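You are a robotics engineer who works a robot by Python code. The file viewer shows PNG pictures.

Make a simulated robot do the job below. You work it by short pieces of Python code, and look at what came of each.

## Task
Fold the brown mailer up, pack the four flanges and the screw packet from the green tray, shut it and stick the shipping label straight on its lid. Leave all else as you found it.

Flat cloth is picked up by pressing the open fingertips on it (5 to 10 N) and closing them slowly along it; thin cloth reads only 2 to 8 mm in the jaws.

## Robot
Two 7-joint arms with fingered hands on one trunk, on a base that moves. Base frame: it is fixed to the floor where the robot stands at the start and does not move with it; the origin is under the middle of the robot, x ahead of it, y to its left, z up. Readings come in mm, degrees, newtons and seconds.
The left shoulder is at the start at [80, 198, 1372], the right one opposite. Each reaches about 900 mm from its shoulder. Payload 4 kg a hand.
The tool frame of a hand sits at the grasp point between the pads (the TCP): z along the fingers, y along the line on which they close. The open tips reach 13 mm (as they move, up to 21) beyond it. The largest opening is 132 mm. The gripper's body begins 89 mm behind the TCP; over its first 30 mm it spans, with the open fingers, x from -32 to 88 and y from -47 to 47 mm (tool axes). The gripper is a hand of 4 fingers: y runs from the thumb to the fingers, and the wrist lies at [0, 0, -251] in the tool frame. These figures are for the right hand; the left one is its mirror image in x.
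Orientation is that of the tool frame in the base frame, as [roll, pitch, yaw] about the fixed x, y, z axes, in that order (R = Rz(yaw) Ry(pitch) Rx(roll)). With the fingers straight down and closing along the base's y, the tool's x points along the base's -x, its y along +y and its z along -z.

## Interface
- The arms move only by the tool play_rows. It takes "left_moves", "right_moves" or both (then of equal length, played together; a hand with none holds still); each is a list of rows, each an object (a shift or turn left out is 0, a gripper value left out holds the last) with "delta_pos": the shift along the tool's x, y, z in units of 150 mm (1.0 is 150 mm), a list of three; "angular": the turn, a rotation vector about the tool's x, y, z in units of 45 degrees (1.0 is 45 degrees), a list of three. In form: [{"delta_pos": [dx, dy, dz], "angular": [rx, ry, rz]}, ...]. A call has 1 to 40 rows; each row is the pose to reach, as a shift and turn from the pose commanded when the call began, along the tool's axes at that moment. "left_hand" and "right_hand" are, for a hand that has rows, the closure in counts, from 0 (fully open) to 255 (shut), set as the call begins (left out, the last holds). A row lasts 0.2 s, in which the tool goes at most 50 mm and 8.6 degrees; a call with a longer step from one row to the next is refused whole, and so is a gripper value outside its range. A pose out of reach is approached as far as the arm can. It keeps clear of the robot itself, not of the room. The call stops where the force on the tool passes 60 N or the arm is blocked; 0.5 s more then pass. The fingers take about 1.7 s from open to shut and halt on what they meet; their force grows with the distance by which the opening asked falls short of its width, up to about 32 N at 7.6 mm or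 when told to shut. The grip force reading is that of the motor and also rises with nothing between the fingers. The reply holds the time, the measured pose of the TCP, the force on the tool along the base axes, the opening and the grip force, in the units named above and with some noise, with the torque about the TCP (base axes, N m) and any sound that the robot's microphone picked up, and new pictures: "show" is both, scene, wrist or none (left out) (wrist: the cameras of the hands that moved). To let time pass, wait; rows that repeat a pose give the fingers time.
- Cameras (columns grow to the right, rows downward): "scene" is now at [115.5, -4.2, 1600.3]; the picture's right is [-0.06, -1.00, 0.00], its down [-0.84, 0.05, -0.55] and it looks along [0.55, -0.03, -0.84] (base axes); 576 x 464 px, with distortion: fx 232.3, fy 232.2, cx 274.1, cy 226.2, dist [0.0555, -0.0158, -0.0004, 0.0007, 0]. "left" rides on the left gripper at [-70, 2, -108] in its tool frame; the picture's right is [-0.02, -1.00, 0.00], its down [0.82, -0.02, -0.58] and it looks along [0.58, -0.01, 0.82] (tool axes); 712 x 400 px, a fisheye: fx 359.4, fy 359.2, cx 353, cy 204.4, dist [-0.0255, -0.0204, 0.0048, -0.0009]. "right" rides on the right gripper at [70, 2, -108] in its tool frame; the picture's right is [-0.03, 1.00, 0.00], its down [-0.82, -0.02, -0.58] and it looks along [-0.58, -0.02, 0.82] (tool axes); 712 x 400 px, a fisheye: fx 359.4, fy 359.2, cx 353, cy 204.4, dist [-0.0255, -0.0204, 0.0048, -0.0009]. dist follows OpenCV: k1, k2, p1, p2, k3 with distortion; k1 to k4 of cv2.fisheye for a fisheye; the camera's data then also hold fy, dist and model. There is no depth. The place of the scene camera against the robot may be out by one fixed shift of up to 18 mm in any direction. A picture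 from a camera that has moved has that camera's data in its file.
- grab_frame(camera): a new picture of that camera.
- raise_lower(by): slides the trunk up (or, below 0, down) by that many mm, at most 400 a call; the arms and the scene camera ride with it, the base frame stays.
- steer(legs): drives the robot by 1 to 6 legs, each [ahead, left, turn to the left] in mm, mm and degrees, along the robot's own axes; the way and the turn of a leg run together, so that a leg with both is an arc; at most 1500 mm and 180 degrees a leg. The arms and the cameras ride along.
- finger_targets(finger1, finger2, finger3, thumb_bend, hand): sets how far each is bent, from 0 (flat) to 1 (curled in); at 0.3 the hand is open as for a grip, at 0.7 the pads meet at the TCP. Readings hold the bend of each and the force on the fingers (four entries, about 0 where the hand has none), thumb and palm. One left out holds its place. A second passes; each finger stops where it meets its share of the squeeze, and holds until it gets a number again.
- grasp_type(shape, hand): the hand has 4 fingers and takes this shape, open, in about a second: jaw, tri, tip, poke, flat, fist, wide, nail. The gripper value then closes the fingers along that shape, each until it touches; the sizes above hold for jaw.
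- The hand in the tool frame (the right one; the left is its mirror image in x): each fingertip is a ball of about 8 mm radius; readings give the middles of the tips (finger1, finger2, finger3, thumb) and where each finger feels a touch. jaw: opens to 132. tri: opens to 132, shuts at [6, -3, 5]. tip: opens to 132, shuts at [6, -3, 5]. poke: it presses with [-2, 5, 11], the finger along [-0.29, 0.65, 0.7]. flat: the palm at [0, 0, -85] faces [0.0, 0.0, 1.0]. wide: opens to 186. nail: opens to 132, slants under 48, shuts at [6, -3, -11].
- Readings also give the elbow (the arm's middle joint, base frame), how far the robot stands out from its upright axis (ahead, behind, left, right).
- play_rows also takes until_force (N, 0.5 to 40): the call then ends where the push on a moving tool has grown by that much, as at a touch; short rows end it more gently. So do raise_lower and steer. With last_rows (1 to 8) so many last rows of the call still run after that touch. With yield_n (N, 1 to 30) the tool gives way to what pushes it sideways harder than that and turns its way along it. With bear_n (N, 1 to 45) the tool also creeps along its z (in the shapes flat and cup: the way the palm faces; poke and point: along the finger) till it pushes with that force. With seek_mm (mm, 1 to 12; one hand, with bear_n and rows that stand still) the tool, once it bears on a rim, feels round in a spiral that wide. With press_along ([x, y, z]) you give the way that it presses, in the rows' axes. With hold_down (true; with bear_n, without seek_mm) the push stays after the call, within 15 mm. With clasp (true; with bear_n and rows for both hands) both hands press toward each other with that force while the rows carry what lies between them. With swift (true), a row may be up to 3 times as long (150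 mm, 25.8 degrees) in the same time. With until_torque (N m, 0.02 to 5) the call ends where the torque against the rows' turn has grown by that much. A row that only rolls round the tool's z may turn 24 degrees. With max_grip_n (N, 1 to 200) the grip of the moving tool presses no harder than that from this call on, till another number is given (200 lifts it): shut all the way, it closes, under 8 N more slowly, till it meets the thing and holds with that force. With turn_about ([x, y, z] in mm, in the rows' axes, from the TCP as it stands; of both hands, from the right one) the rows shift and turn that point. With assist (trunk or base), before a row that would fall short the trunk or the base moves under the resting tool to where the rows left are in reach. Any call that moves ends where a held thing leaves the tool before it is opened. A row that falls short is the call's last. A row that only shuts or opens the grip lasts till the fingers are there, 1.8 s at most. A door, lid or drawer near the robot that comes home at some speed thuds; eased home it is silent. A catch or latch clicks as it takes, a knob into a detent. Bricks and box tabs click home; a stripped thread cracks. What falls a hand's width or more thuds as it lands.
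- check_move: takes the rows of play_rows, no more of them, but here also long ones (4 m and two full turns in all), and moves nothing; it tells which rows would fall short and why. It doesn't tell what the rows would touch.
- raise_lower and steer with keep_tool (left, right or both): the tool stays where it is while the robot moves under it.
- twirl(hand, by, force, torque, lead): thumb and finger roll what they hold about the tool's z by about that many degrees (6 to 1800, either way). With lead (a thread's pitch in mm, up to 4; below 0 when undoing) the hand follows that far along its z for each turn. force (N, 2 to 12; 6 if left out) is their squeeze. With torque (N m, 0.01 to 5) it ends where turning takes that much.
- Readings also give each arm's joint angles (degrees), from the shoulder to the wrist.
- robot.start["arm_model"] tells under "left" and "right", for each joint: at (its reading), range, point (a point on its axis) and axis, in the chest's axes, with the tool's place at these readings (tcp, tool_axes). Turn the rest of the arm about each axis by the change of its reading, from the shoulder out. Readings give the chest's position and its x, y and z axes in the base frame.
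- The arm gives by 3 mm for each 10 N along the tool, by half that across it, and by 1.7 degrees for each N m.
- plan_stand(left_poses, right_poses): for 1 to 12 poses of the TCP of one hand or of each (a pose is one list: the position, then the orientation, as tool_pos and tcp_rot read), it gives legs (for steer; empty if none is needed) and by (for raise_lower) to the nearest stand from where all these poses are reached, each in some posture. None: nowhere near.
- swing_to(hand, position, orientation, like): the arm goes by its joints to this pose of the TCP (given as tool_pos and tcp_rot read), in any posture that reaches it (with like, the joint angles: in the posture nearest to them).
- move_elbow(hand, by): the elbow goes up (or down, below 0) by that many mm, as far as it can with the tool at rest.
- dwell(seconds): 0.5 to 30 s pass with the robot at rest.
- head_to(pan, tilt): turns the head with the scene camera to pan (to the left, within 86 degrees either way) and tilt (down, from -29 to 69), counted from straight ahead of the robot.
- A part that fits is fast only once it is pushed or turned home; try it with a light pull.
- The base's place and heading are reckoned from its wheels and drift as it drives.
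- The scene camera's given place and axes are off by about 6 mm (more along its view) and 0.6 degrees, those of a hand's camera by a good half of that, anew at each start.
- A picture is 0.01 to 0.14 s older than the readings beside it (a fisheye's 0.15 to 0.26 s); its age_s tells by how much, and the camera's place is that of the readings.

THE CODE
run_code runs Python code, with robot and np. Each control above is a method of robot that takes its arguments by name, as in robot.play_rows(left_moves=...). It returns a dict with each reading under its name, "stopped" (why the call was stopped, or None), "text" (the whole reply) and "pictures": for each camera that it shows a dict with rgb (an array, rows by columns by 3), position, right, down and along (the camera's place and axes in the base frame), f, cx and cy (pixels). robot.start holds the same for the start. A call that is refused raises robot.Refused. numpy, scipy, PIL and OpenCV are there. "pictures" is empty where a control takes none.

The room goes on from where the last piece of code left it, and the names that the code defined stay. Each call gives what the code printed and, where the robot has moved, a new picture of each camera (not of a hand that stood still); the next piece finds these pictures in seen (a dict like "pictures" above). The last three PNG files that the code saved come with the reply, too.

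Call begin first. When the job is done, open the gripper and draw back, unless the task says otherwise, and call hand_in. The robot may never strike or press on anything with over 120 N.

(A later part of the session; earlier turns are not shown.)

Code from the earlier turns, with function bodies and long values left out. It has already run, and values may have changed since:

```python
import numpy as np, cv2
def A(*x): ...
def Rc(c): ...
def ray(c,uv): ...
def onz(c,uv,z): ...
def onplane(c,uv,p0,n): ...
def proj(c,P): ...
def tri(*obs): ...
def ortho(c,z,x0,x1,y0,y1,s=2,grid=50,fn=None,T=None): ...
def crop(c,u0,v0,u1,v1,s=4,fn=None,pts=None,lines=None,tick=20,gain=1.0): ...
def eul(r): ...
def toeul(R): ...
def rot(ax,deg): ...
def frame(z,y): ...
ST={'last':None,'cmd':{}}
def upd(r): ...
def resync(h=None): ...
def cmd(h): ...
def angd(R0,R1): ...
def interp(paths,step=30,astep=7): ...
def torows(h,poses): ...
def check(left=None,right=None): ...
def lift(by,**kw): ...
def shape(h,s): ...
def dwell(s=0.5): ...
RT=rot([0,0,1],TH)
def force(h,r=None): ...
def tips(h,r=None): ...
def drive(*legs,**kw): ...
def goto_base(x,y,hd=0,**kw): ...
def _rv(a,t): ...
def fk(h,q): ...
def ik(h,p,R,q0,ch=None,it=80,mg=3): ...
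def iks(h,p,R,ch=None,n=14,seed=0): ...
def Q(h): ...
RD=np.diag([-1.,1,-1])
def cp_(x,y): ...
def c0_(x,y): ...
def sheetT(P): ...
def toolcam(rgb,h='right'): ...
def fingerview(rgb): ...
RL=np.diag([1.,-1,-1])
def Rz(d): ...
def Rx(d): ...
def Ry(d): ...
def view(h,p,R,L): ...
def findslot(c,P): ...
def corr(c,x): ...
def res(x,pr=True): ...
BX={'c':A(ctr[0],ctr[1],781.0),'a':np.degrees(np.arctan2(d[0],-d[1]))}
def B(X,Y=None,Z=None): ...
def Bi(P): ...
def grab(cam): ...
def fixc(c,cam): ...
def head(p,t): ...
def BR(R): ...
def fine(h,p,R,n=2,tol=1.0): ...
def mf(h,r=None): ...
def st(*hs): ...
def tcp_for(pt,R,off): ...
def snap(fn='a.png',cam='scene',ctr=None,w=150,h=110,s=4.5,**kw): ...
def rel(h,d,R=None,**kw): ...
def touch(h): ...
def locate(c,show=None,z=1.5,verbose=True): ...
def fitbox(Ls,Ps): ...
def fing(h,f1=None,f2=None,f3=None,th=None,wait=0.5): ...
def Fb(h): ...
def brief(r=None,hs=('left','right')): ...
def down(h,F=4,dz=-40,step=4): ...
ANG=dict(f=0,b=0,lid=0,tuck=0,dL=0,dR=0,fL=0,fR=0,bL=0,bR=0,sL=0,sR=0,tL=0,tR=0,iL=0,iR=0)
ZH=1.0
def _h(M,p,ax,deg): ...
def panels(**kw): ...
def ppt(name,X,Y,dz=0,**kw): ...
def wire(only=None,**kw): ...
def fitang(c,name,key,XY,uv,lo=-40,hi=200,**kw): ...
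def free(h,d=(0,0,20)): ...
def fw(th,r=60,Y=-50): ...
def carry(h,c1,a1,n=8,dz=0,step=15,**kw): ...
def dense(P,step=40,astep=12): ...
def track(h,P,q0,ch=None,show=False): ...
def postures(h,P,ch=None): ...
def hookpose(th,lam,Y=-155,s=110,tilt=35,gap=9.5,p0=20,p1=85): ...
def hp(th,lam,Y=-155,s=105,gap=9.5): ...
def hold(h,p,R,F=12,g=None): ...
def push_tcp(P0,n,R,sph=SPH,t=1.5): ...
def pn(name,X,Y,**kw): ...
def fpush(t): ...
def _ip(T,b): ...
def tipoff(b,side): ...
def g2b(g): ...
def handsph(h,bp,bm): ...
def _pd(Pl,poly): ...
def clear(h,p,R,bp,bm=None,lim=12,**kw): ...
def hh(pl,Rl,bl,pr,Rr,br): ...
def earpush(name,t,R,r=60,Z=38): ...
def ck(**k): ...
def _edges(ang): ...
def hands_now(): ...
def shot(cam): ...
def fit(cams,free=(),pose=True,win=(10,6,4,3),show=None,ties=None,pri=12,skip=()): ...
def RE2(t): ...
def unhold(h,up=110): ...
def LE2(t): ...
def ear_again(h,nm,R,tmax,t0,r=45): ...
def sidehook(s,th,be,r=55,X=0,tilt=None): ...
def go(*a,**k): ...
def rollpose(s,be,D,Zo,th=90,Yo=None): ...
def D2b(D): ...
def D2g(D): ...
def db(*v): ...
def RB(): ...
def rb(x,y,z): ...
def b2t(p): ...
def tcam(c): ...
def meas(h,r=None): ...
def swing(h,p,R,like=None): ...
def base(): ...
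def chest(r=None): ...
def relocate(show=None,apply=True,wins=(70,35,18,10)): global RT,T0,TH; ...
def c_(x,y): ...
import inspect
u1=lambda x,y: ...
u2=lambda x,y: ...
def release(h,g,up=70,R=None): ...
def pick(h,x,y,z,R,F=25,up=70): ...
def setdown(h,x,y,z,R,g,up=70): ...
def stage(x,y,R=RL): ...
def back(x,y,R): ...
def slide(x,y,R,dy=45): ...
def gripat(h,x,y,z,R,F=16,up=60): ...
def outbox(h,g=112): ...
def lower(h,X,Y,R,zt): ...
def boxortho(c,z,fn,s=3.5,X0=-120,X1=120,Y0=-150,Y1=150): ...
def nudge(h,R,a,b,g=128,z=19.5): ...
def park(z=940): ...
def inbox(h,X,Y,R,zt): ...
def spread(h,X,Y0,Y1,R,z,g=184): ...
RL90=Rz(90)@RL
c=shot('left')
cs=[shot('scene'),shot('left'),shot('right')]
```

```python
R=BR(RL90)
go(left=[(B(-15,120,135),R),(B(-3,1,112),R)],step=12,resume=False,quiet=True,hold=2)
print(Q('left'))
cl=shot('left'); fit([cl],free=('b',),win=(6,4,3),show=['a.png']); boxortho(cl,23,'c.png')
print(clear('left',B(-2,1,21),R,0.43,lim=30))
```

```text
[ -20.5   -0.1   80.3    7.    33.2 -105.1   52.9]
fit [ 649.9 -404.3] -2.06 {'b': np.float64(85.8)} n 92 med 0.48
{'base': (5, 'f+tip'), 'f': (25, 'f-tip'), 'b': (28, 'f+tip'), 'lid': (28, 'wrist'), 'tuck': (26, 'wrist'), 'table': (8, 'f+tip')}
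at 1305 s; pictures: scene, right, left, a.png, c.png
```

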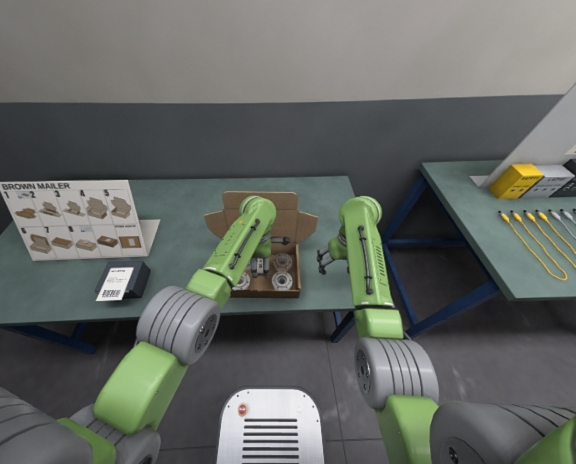

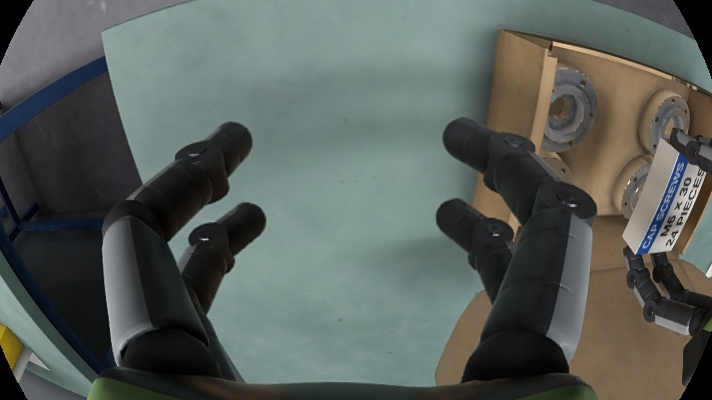

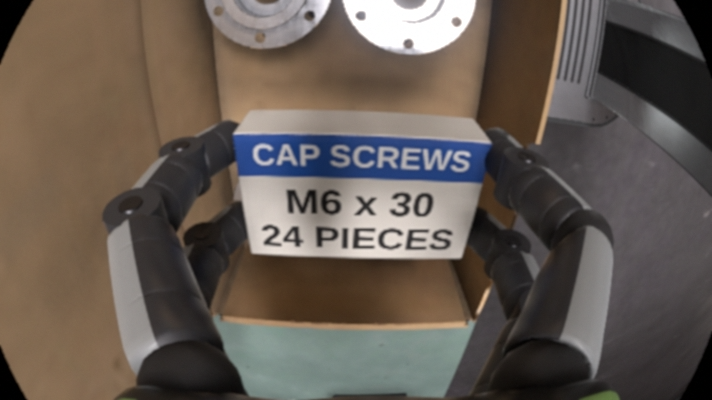

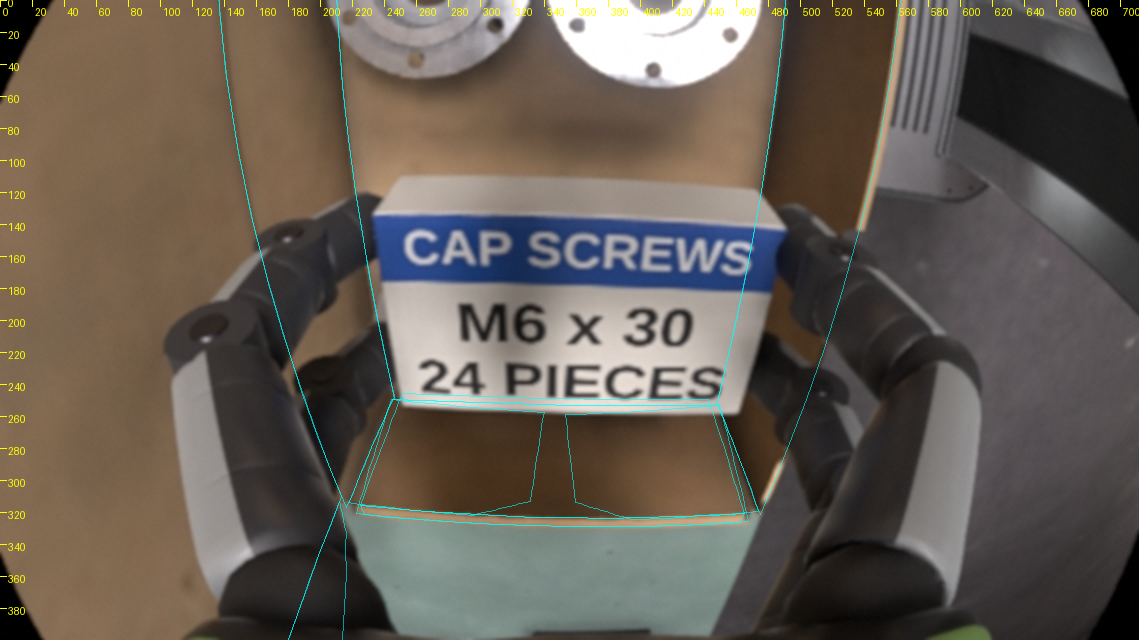

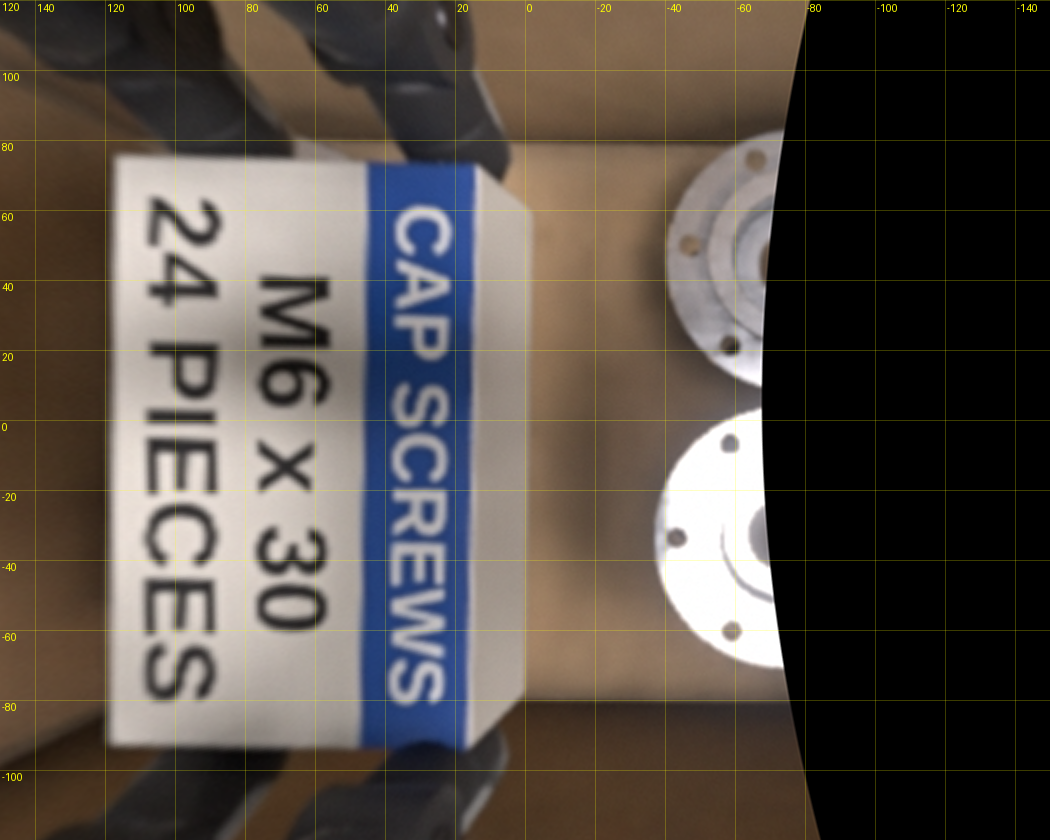

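```python
R=BR(RL90)
lower('left',0,-2.5,R,21.5)
outbox('left',62)
go(left=(B(-15,30,135),R),hold=3,quiet=True,step=15)
cl=shot('left'); fit([cl,shot('scene'),shot('right')],free=('b',),win=(6,4,3),show=['a.png']); boxortho(cl,23,'c.png')
```

```text
mid [ 0.6 -2.4 36.3] [-0.5 -0.6 -2.2] None
 down [-1.8 -2.7 22.5] [-0.3 -0.1 -0.5] True
 out [-0.6 -0.2  0. ] None
fit [ 649.6 -404.7] -2.56 {'b': np.float64(86.0)} n 466 med 0.5
at 1321 s; pictures: scene, left, a.png, c.png
```

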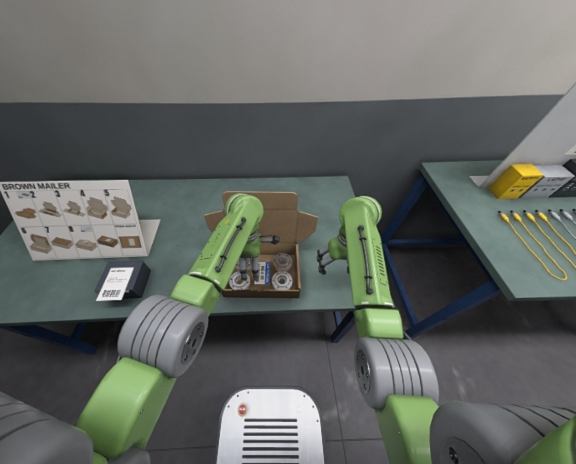

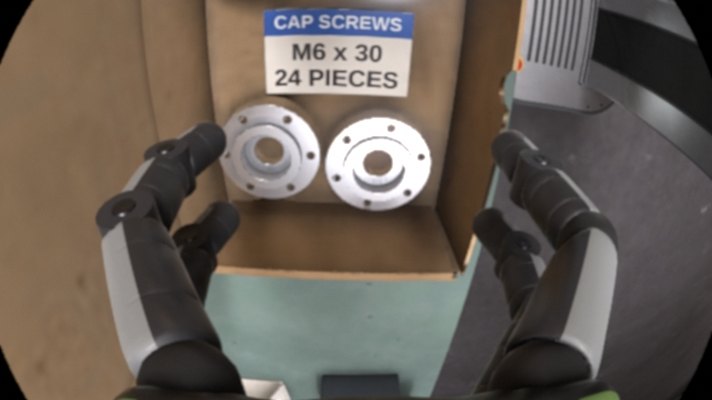

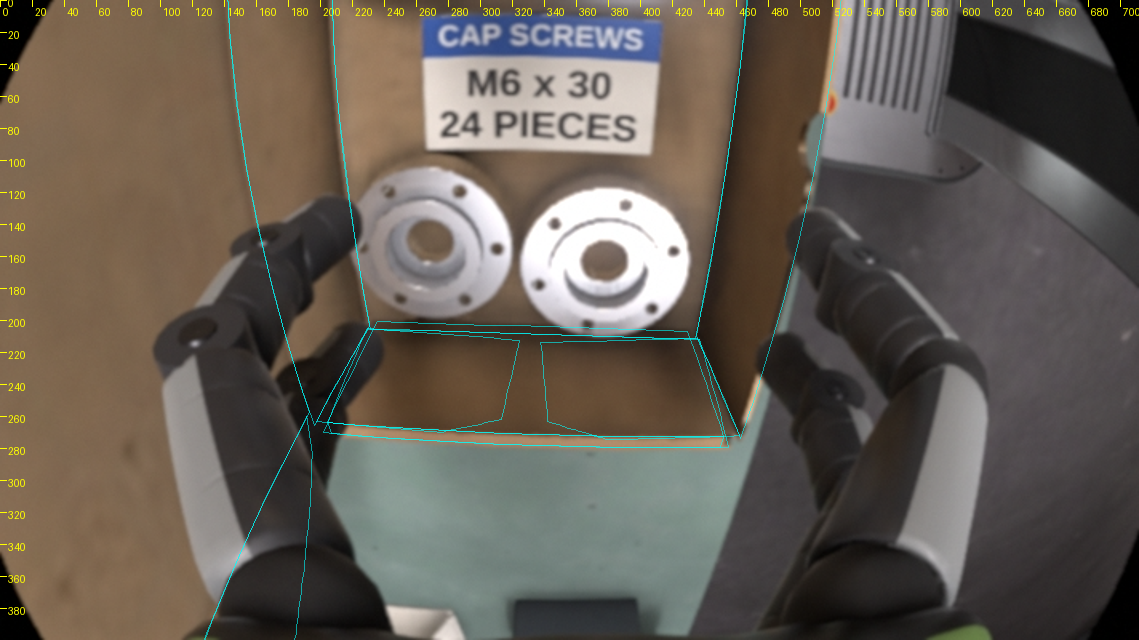

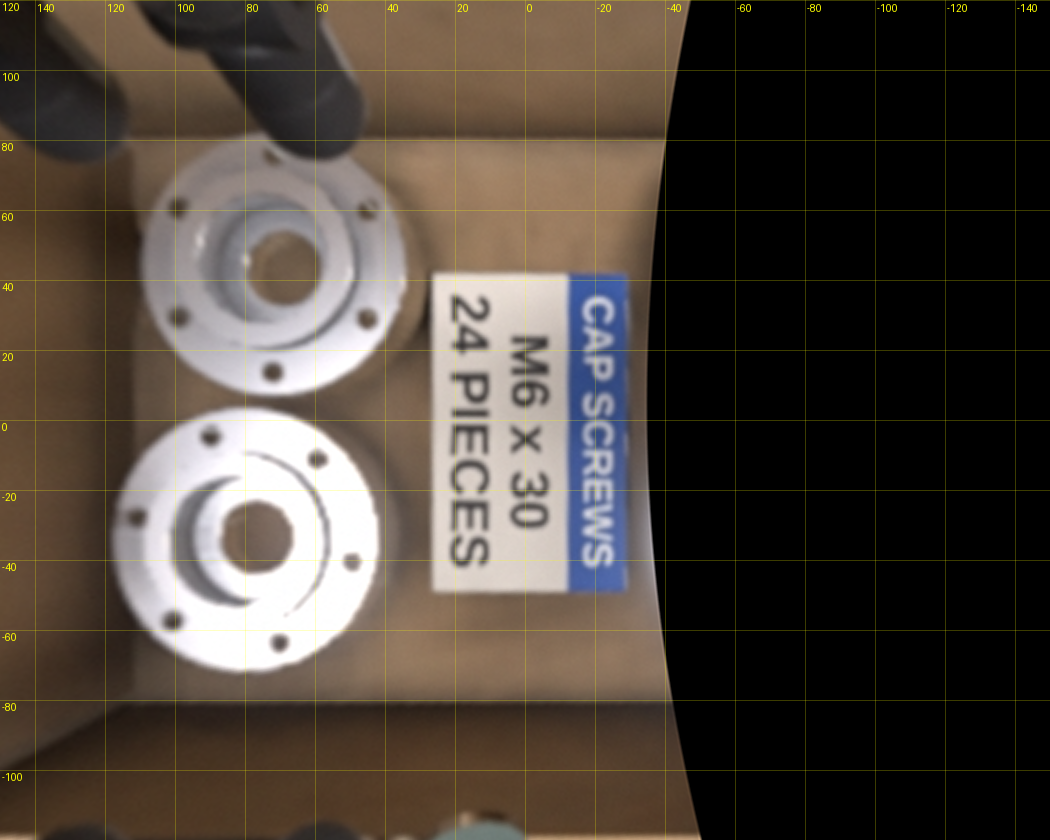

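```python
def boredrag(h,X,Y,dY,R,side):
    y=Y-18*side
    go(**{h:[(B(X,y,105),R),(B(X,y,60),R)],h[0]+'g':255},step=10,quiet=True,hold=5,max_grip_n=4); fine(h,B(X,y,52),R)
    r=go(**{h:(cmd(h)[0]+A(0,0,-13.5),R)},step=1.5,until_force=2.5,quiet=True,pre=False); print(' low',Bi(meas(h)[0]),bool(r['stopped']))
    d=B(0,dY,0)-B(0,0,0)
    r=go(**{h:(cmd(h)[0]+d,R)},step=2,until_force=4,quiet=True,pre=False); print(' dragged',Bi(meas(h)[0]),mf(h),bool(r['stopped']))
    go(**{h:(cmd(h)[0]+A(0,0,60),R)},step=10,quiet=True,pre=False)
R=BR(RL90)
boredrag('left',-34,80,-15,R,1)
boredrag('left',-34,-73,8,R,-1)
go(left=(B(-30,0,135),BR(RL)),hold=1,quiet=True,step=15); go(left=(None,None),lg=0,hold=5,quiet=True,max_grip_n=200)
cl=shot('left'); fit([cl],free=('b',),win=(6,4,3)); boxortho(cl,23,'c.png')
```

```text
low [-33.2  60.9  37.1] False
 dragged [-32.6  45.2  37. ] [-0.2  2.2 -0.3] False
 low [-34.3 -53.8  41.2] False
 dragged [-35.4 -45.1  41.1] [ 0.6 -0.9  2.4] False
fit [ 650.4 -406.9] -2.37 {'b': np.float64(85.0)} n 189 med 0.73
at 1347 s; pictures: scene, left, c.png
```

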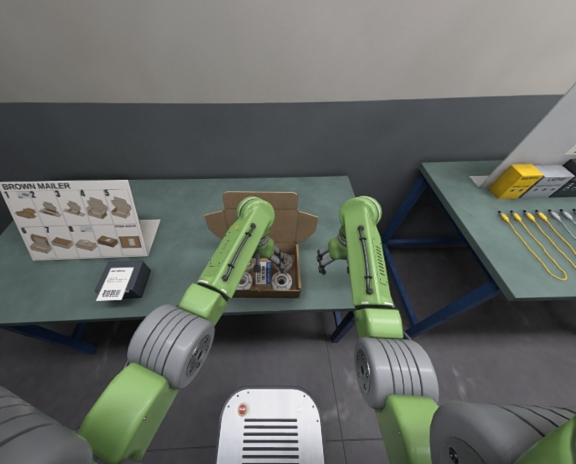

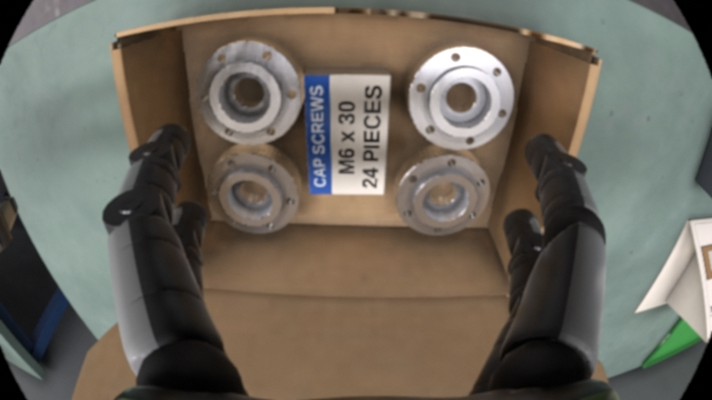

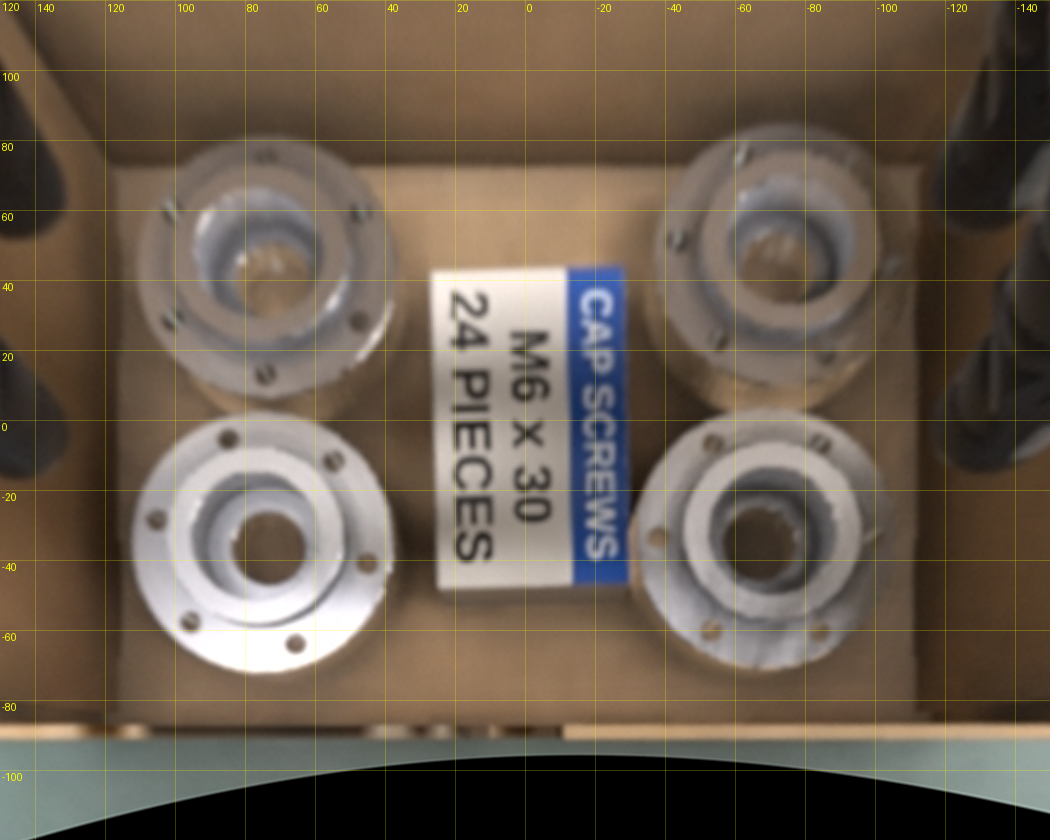

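```python
go(left=(B(-30,190,150),BR(RL)),step=15,quiet=True)
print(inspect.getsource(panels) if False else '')
def dpose(side,th,beta=28,s0=128,u0=40,back=0,camout=True,**kw):
    n='d'+side; sg=1 if side=='L' else -1; h='left' if side=='L' else 'right'
    M=panels(**{n:th},**kw)[n][0]; s=M[:3,0]; u=M[:3,1]*sg
    P=(M@A(166+s0,sg*(122.5+u0),ZH,1))[:3]; b=np.radians(beta)
    z=-(np.cos(b)*s+np.sin(b)*u); xo=np.cos(b)*u-np.sin(b)*s
    cam=1 if h=='right' else -1
    x=xo*cam*(1 if camout else -1); R=np.c_[x,np.cross(z,x),z]
    return B(P-z*(5+back)),BR(R)
for side,h in (('L','left'),('R','right')):
  for co in (True,False):
    print(side,co,[ (th,clear(h,*dpose(side,th,camout=co),0.69,lim=10,**{'d'+side:th})) for th in (0,90,130)])
cp,cR=chest(); ch=(A(80,BX['c'][1],1425),Rz(BX['a']))
for side,h in (('L','left'),('R','right')):
  for co in (True,False):
    print('--',side,co); P=[dpose(side,0,back=60,camout=co)]+[dpose(side,t,camout=co) for t in range(0,131,13)]
    postures(h,P,ch)
```

```text
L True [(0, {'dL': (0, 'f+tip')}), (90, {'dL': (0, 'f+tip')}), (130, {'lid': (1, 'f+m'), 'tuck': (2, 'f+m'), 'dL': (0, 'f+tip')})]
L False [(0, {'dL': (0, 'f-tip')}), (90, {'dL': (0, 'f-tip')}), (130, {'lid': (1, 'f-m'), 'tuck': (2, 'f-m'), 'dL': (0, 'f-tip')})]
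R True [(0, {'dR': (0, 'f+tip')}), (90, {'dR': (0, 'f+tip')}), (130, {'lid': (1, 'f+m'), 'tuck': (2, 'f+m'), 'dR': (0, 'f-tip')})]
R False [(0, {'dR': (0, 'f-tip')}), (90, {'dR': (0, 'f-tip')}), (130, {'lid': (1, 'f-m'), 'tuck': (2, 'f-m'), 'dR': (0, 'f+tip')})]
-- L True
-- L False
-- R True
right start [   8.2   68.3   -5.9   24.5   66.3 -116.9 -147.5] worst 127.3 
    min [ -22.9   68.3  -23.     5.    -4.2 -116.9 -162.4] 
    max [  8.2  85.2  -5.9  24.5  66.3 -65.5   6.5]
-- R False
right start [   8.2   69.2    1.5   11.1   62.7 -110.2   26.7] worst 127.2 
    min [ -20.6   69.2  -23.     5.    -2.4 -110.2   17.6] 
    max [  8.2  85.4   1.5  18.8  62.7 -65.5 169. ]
at 1350 s; pictures: scene, left
```

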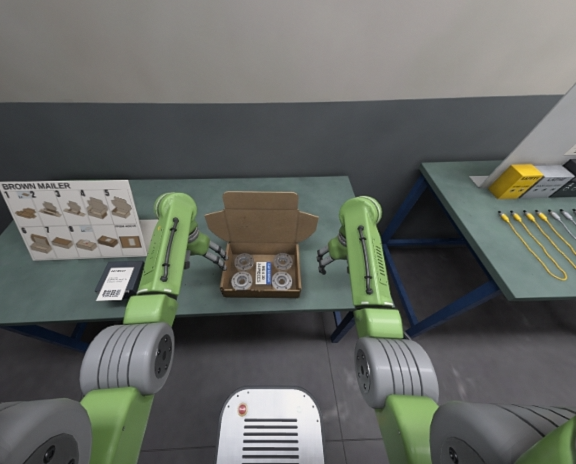

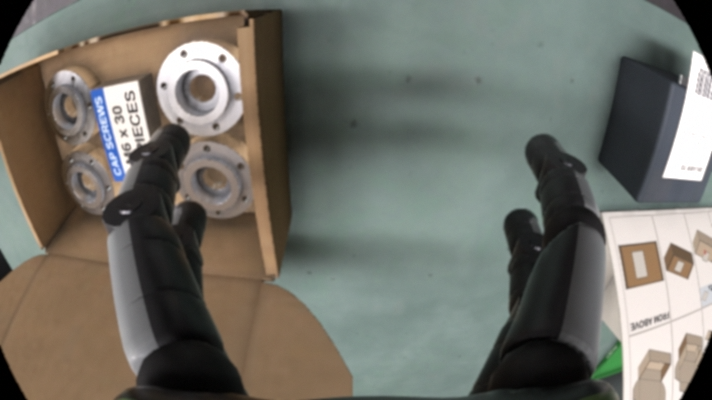

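```python
kw=dict(beta=38,s0=124,u0=43)
print([ (th,clear('left',*dpose('L',th,**kw),0.69,lim=14,dL=th)) for th in (0,90,128,135)])
print(chest()[0],base(),ST['last']['trunk travel left (down, up)'])
for bx in (105,125):
 for dy in (0,50):
  ch=(A(bx,BX['c'][1]+25+dy,1420),Rz(BX['a']))
  for co in (True,False):
    print('--',bx,dy,co); P=[dpose('L',0,back=60,camout=co,**kw)]+[dpose('L',t,camout=co,**kw) for t in range(0,131,13)]
    postures('left',P,ch)
```

```text
[(0, {'dL': (0, 'f-tip')}), (90, {'dL': (0, 'f-tip')}), (128, {'lid': (7, 'f+tip'), 'tuck': (13, 'f+m'), 'dL': (0, 'f+tip')}), (135, {'lid': (3, 'f+m'), 'tuck': (5, 'f+m'), 'dL': (0, 'f+tip')})]
[ 120. -420. 1359.] [ 114.6 -420.4   -1.7] [-769.0, 71.0]
-- 105 0 True
left start [  15.2   62.    -3.5   28.2   79.6 -124.7 -147.7] worst 0.2 
    min [ -25.4    3.4   -9.4   25.3    5.2 -124.7 -156.1] 
    max [ 15.2  63.4  16.3  94.8  79.6 -97.1   6.1]
-- 105 0 False
left start [  15.2   62.2    8.3    9.4   74.2 -116.2   23.4] worst 56.4 
    min [ -22.3  -26.1   -1.4    9.4   -2.6 -116.2   19.8] 
    max [ 15.2  62.5  82.5  39.6  74.2 -73.1 169. ]
-- 105 50 True
left start [  10.6   54.7    2.9   33.    81.2 -125.3 -141.2] worst 0.1 
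    min [ -30.4    2.2   -3.7   30.9    3.8 -125.3 -149.4] 
    max [ 10.6  56.3  22.2  88.7  81.2 -95.   11.8]
-- 105 50 False
left start [  10.6   54.4   20.6    6.1   73.9 -113.6   26.4] worst 76.1 
    min [ -26.3  -24.1   11.2    6.1   -3.2 -113.6   22.8] 
    max [ 10.6  54.8  86.   35.4  73.9 -69.9 169. ]
-- 125 0 True
left start [  15.6   49.3    6.6   38.    87.1 -134.8 -137.1] worst 0.2 
    min [ -26.6   -3.2    1.3   38.     5.8 -134.8 -144.4] 
    max [ 15.6  49.3  23.1  95.   87.1 -97.2   7.5]
-- 125 0 False
left start [  15.6   47.    29.5    6.9   77.  -120.9   27.7] worst 59.8 
    min [ -23.5  -32.1   24.4    6.9   -2.4 -120.9   24.4] 
    max [ 15.6  47.   85.   46.4  77.  -73.4 169. ]
-- 125 50 True
left start [  10.9   44.6   11.    40.3   86.6 -132.6 -133.5] worst 0.1 
    min [ -31.7   -2.9    4.9   40.3    4.9 -132.6 -141.1] 
    max [ 10.9  44.7  25.9  90.8  86.6 -95.6  13.5]
-- 125 50 False
left start [  10.9   42.1   36.6    5.5   76.1 -117.5   30.1] worst 77.5 
    min [ -27.4  -30.1   29.9    5.    -2.8 -117.5   26.4] 
    max [ 10.9  42.1  88.   36.2  76.1 -70.7 169. ]
at 1350 s; pictures: none, as the robot has not moved
```

```python
DK=dict(beta=38,s0=124,u0=43)
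go(right=(B(-50,-290,130),BR(RD)),quiet=True,step=20)
goto_base(118,BX['c'][1]+85,-2); lift(55)
cs=[shot('scene'),shot('right'),shot('left')]; fit(cs,free=('b','lid','tuck','dL','dR'))
p,R=dpose('L',ANG['dL'],back=75,**DK); print(Bi(p))
go(left=[(B(10,240,250),BR(Rz(-45)@RL)),(B(50,240,275),R),(p,R)],lg=170,step=20,astep=6,hold=2)
print(Q('left'))
cs=[shot('scene'),shot('left'),shot('right')]; fit(cs,free=('b','lid','tuck','dL','dR'),show=['a.png','b.png'])
```

```text
base [ 119.5 -321.5   -1.8] None
chest [253.7, -296.0, 1411.3] None
fit [ 651.2 -405.6] -2.4 {'b': np.float64(86.1), 'lid': np.float64(1.0), 'tuck': np.float64(0.1), 'dL': np.float64(-1.7), 'dR': np.float64(0.2)} n 814 med 0.76
[105.6 214.7 265.5]
  TEXT: stops so far: 7
  L p [ 763.3 -197.8 1046.8] box [103.3 212.3 265.8] F [ 0.4 -0.1  0.4] w 43.5 ff [0.1, 0.1, 0.0, 0.1, 0.0, 0.0]
[   9.9   37.7   39.8   15.3   82.8 -127.7 -140.8]
fit [ 650.1 -404.4] -2.57 {'b': np.float64(85.2), 'lid': np.float64(-0.4), 'tuck': np.float64(5.5), 'dL': np.float64(0.6), 'dR': np.float64(4.6)} n 882 med 0.73
at 1360 s; pictures: scene, right, left, a.png, b.png
```

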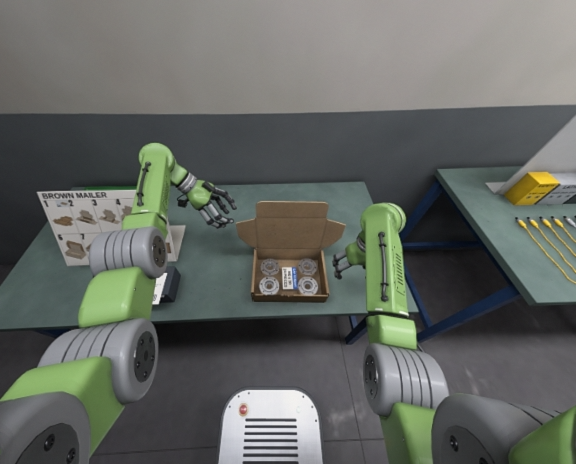

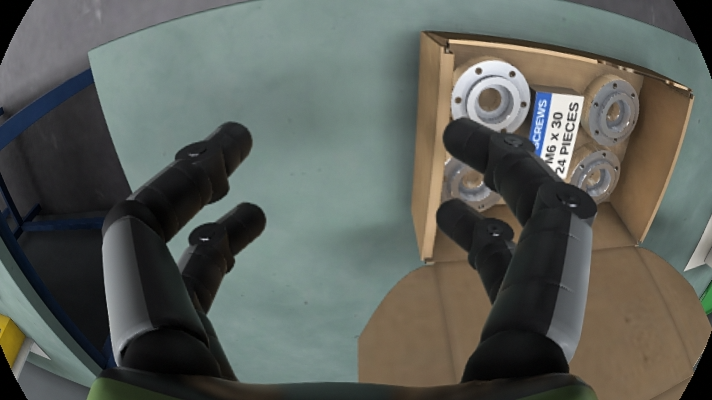

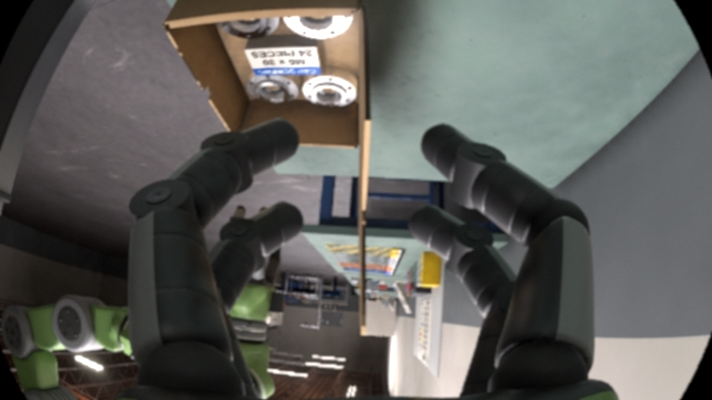

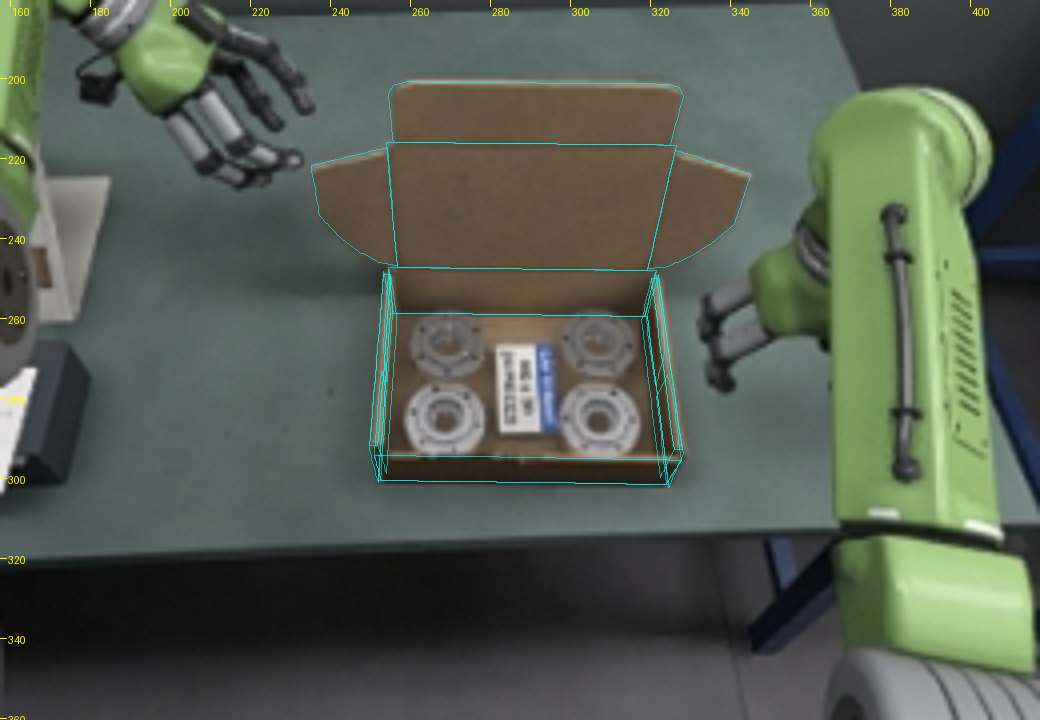

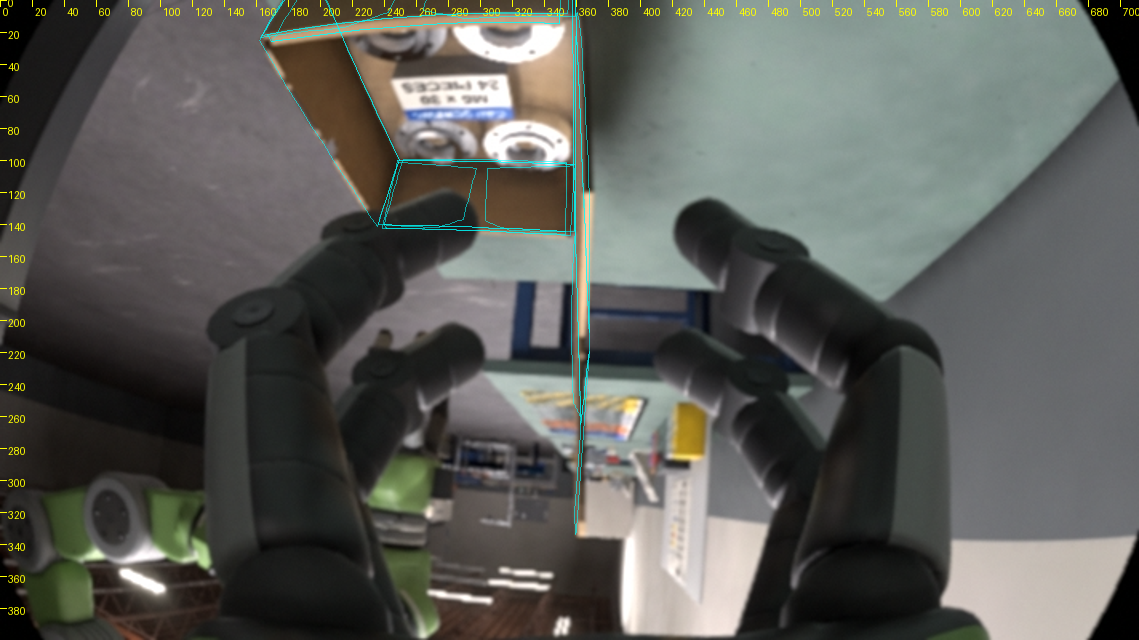

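```python
ANG.update(tuck=0,dL=0,dR=0); fit(cs,free=('b','lid'),win=(5,4,3))
go(left=dpose('L',0,**DK),step=10,quiet=True); fine('left',*dpose('L',0,**DK))
go(left=(None,None),lg=255,hold=6,max_grip_n=200)
print(ST['last']['left_fingertips'])
def turnflap(side,a,b,h=None,st=4.5):
    h='left' if side=='L' else 'right'; n=int(np.ceil(abs(b-a)/st))
    r=go(**{h:[dpose(side,t,**DK) for t in np.linspace(a,b,n+1)[1:]]},hold=2,quiet=True)
    print(' turned',b,'F',Fb(h),'T',RT.T@np.array(r[h+'_wrist_torque']),'ff',r[h+'_finger forces'],Q(h))
turnflap('L',0,35); turnflap('L',35,70)
ANG['dL']=68
cs=[shot('scene'),shot('left'),shot('right')]; bx0=dict(BX); an0=dict(ANG)
fit(cs,free=('b','lid','dL'),show=['a.png','b.png','c.png'])
```

```text
fit [ 650.1 -404.8] -2.58 {'b': np.float64(85.8), 'lid': np.float64(-1.0)} n 878 med 0.77
  TEXT: stops so far: 7
  L p [ 762.3 -240.8  986.6] box [104.7 168.9 205.6] F [-0.3 -0.4  0. ] w 0.0 ff [29.8, 28.2, 27.4, 0.1, 30.2, 0.0]
[[-18.1, 6.9, 4.9], [17.9, 7.2, 3.7], [18.0, -4.6, 4.1], [-18.0, -5.5, 3.9]]
 turned 35 F [-0.   1.1 -3.7] T [ 0.  -0.  -0.1] ff [29.3, 28.6, 27.4, 0.1, 31.8, 0.0] [   2.7   -2.1   60.7   42.1   63.4 -102.5 -113.6]
 turned 70 F [ 0.7  1.7 -3.5] T [-0.   0.  -0.1] ff [29.9, 28.4, 28.6, 0.1, 31.3, 0.0] [-10.5 -20.8  69.1  56.7  32.5 -86.4 -74.7]
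fit [ 648.5 -403.8] -2.13 {'b': np.float64(85.8), 'lid': np.float64(-0.6), 'dL': np.float64(69.2)} n 799 med 0.75
at 1370 s; pictures: scene, left, a.png, b.png, c.png
```

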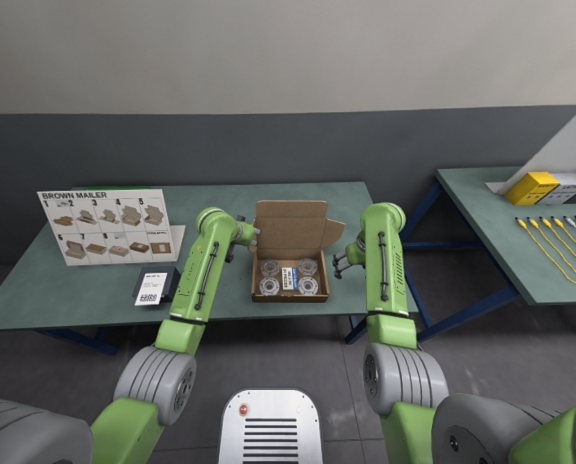

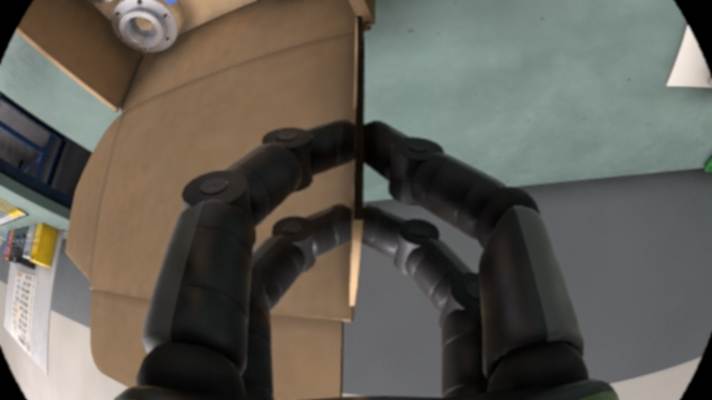

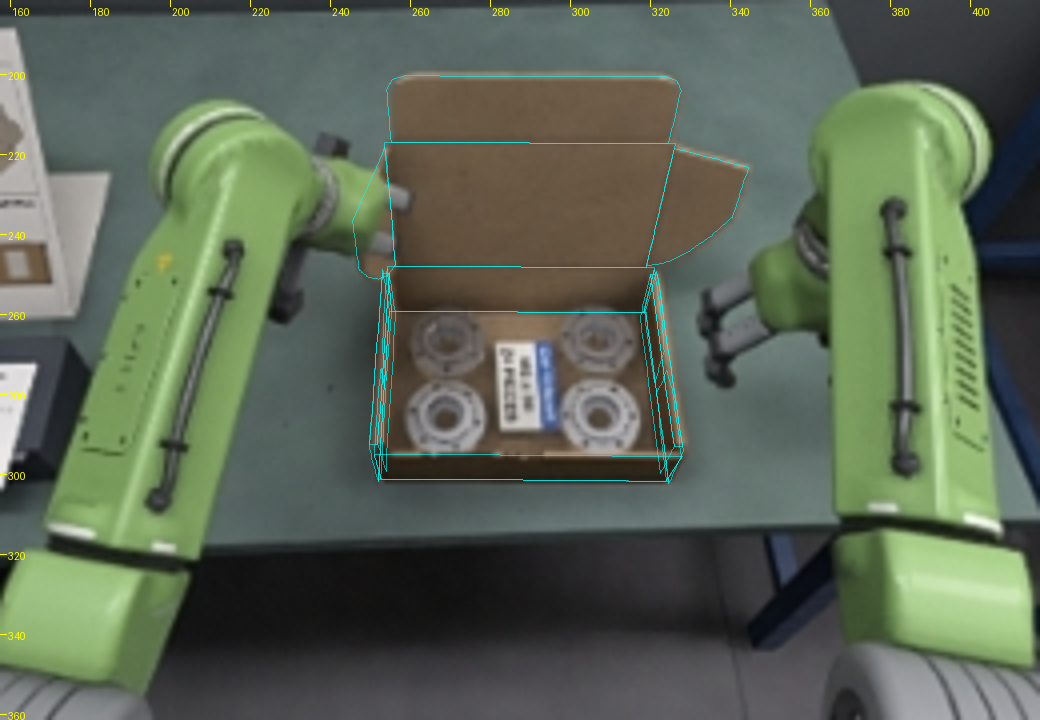

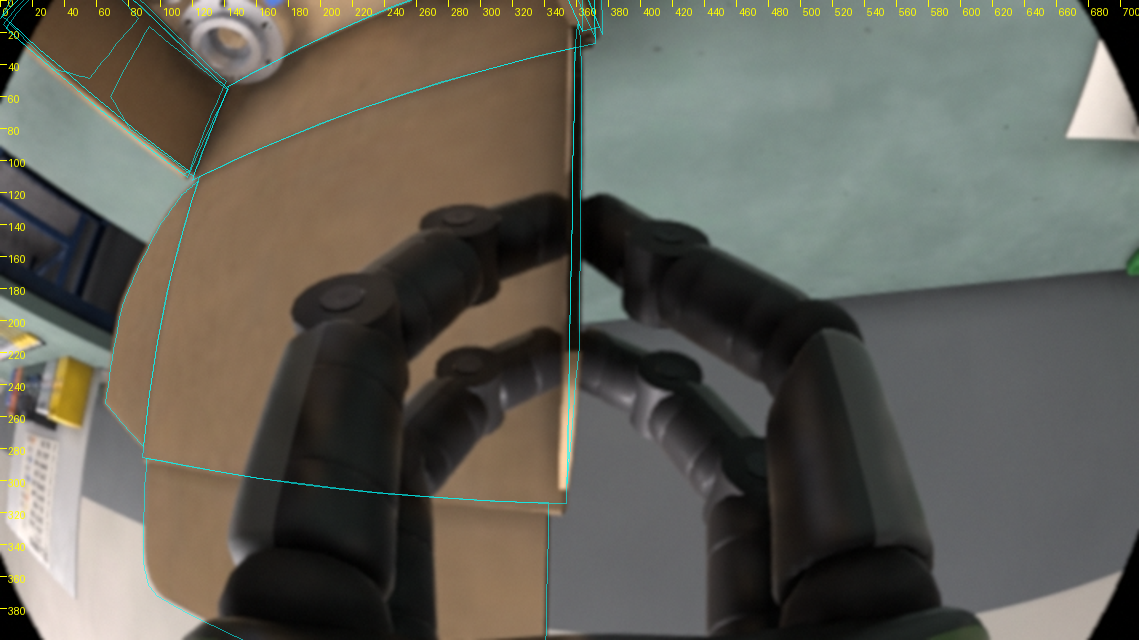

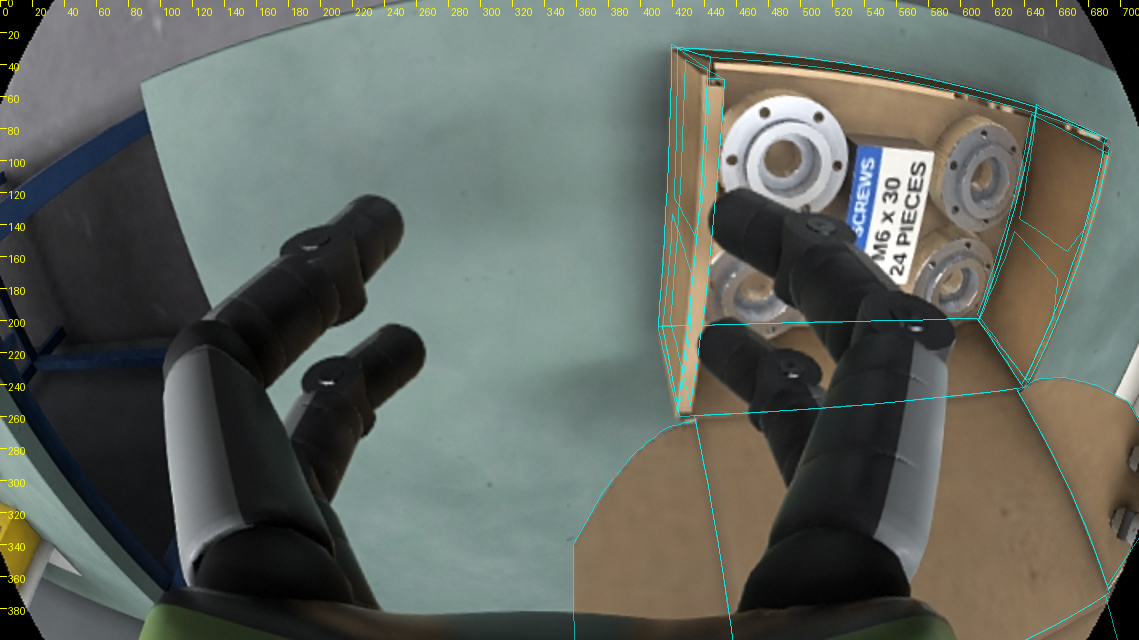

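```python
BX.update(bx0); ANG.update(an0)
DZ=A(0,0,-2.0)
def turnflap(side,a,b,st=4.5):
    h='left' if side=='L' else 'right'; n=int(np.ceil(abs(b-a)/st))
    r=go(**{h:[(dpose(side,t,**DK)[0]+DZ,dpose(side,t,**DK)[1]) for t in np.linspace(a,b,n+1)[1:]]},hold=2,quiet=True)
    print(' turned',b,'F',Fb(h),'T',(RT.T@np.array(r[h+'_wrist_torque'])).round(2).tolist(),Q(h))
turnflap('L',70,100); turnflap('L',100,126)
ANG['dL']=125; cs=[shot('scene'),shot('left'),shot('right')]
fit(cs,free=('b','lid','dL'),show=['a.png','b.png'])
BX.update(bx0); ANG.update(an0)
turnflap('L',126,95)
go(left=(None,None),lg=185,hold=4,quiet=True,pre=False)
ANG['dL']=92; cs=[shot('scene'),shot('left'),shot('right')]
fit(cs,free=('b','lid','dL'),show=['x.png','c.png'])
```

```text
turned 100 F [ 0.6  2.2 -3.7] T [-0.04, 0.01, 0.01] [-25.1 -15.8  69.1  50.2   8.3 -91.3 -28.9]
 turned 126 F [ 0.3  2.8 -1.3] T [-0.02, -0.03, -0.06] [ -32.3    3.9   61.4   32.4    1.2 -104.9    8.4]
fit [ 648.5 -406.1] -2.43 {'b': np.float64(84.3), 'lid': np.float64(1.8), 'dL': np.float64(124.8)} n 533 med 0.78
 turned 95 F [-1.6 -0.4 -1.7] T [-0.04, 0.17, -0.06] [-22.8 -17.8  70.1  51.6  11.2 -89.1 -36.8]
fit [ 646.6 -407.6] -1.75 {'b': np.float64(85.0), 'lid': np.float64(0.4), 'dL': np.float64(93.9)} n 616 med 0.56
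at 1378 s; pictures: scene, left, b.png, x.png, c.png
```

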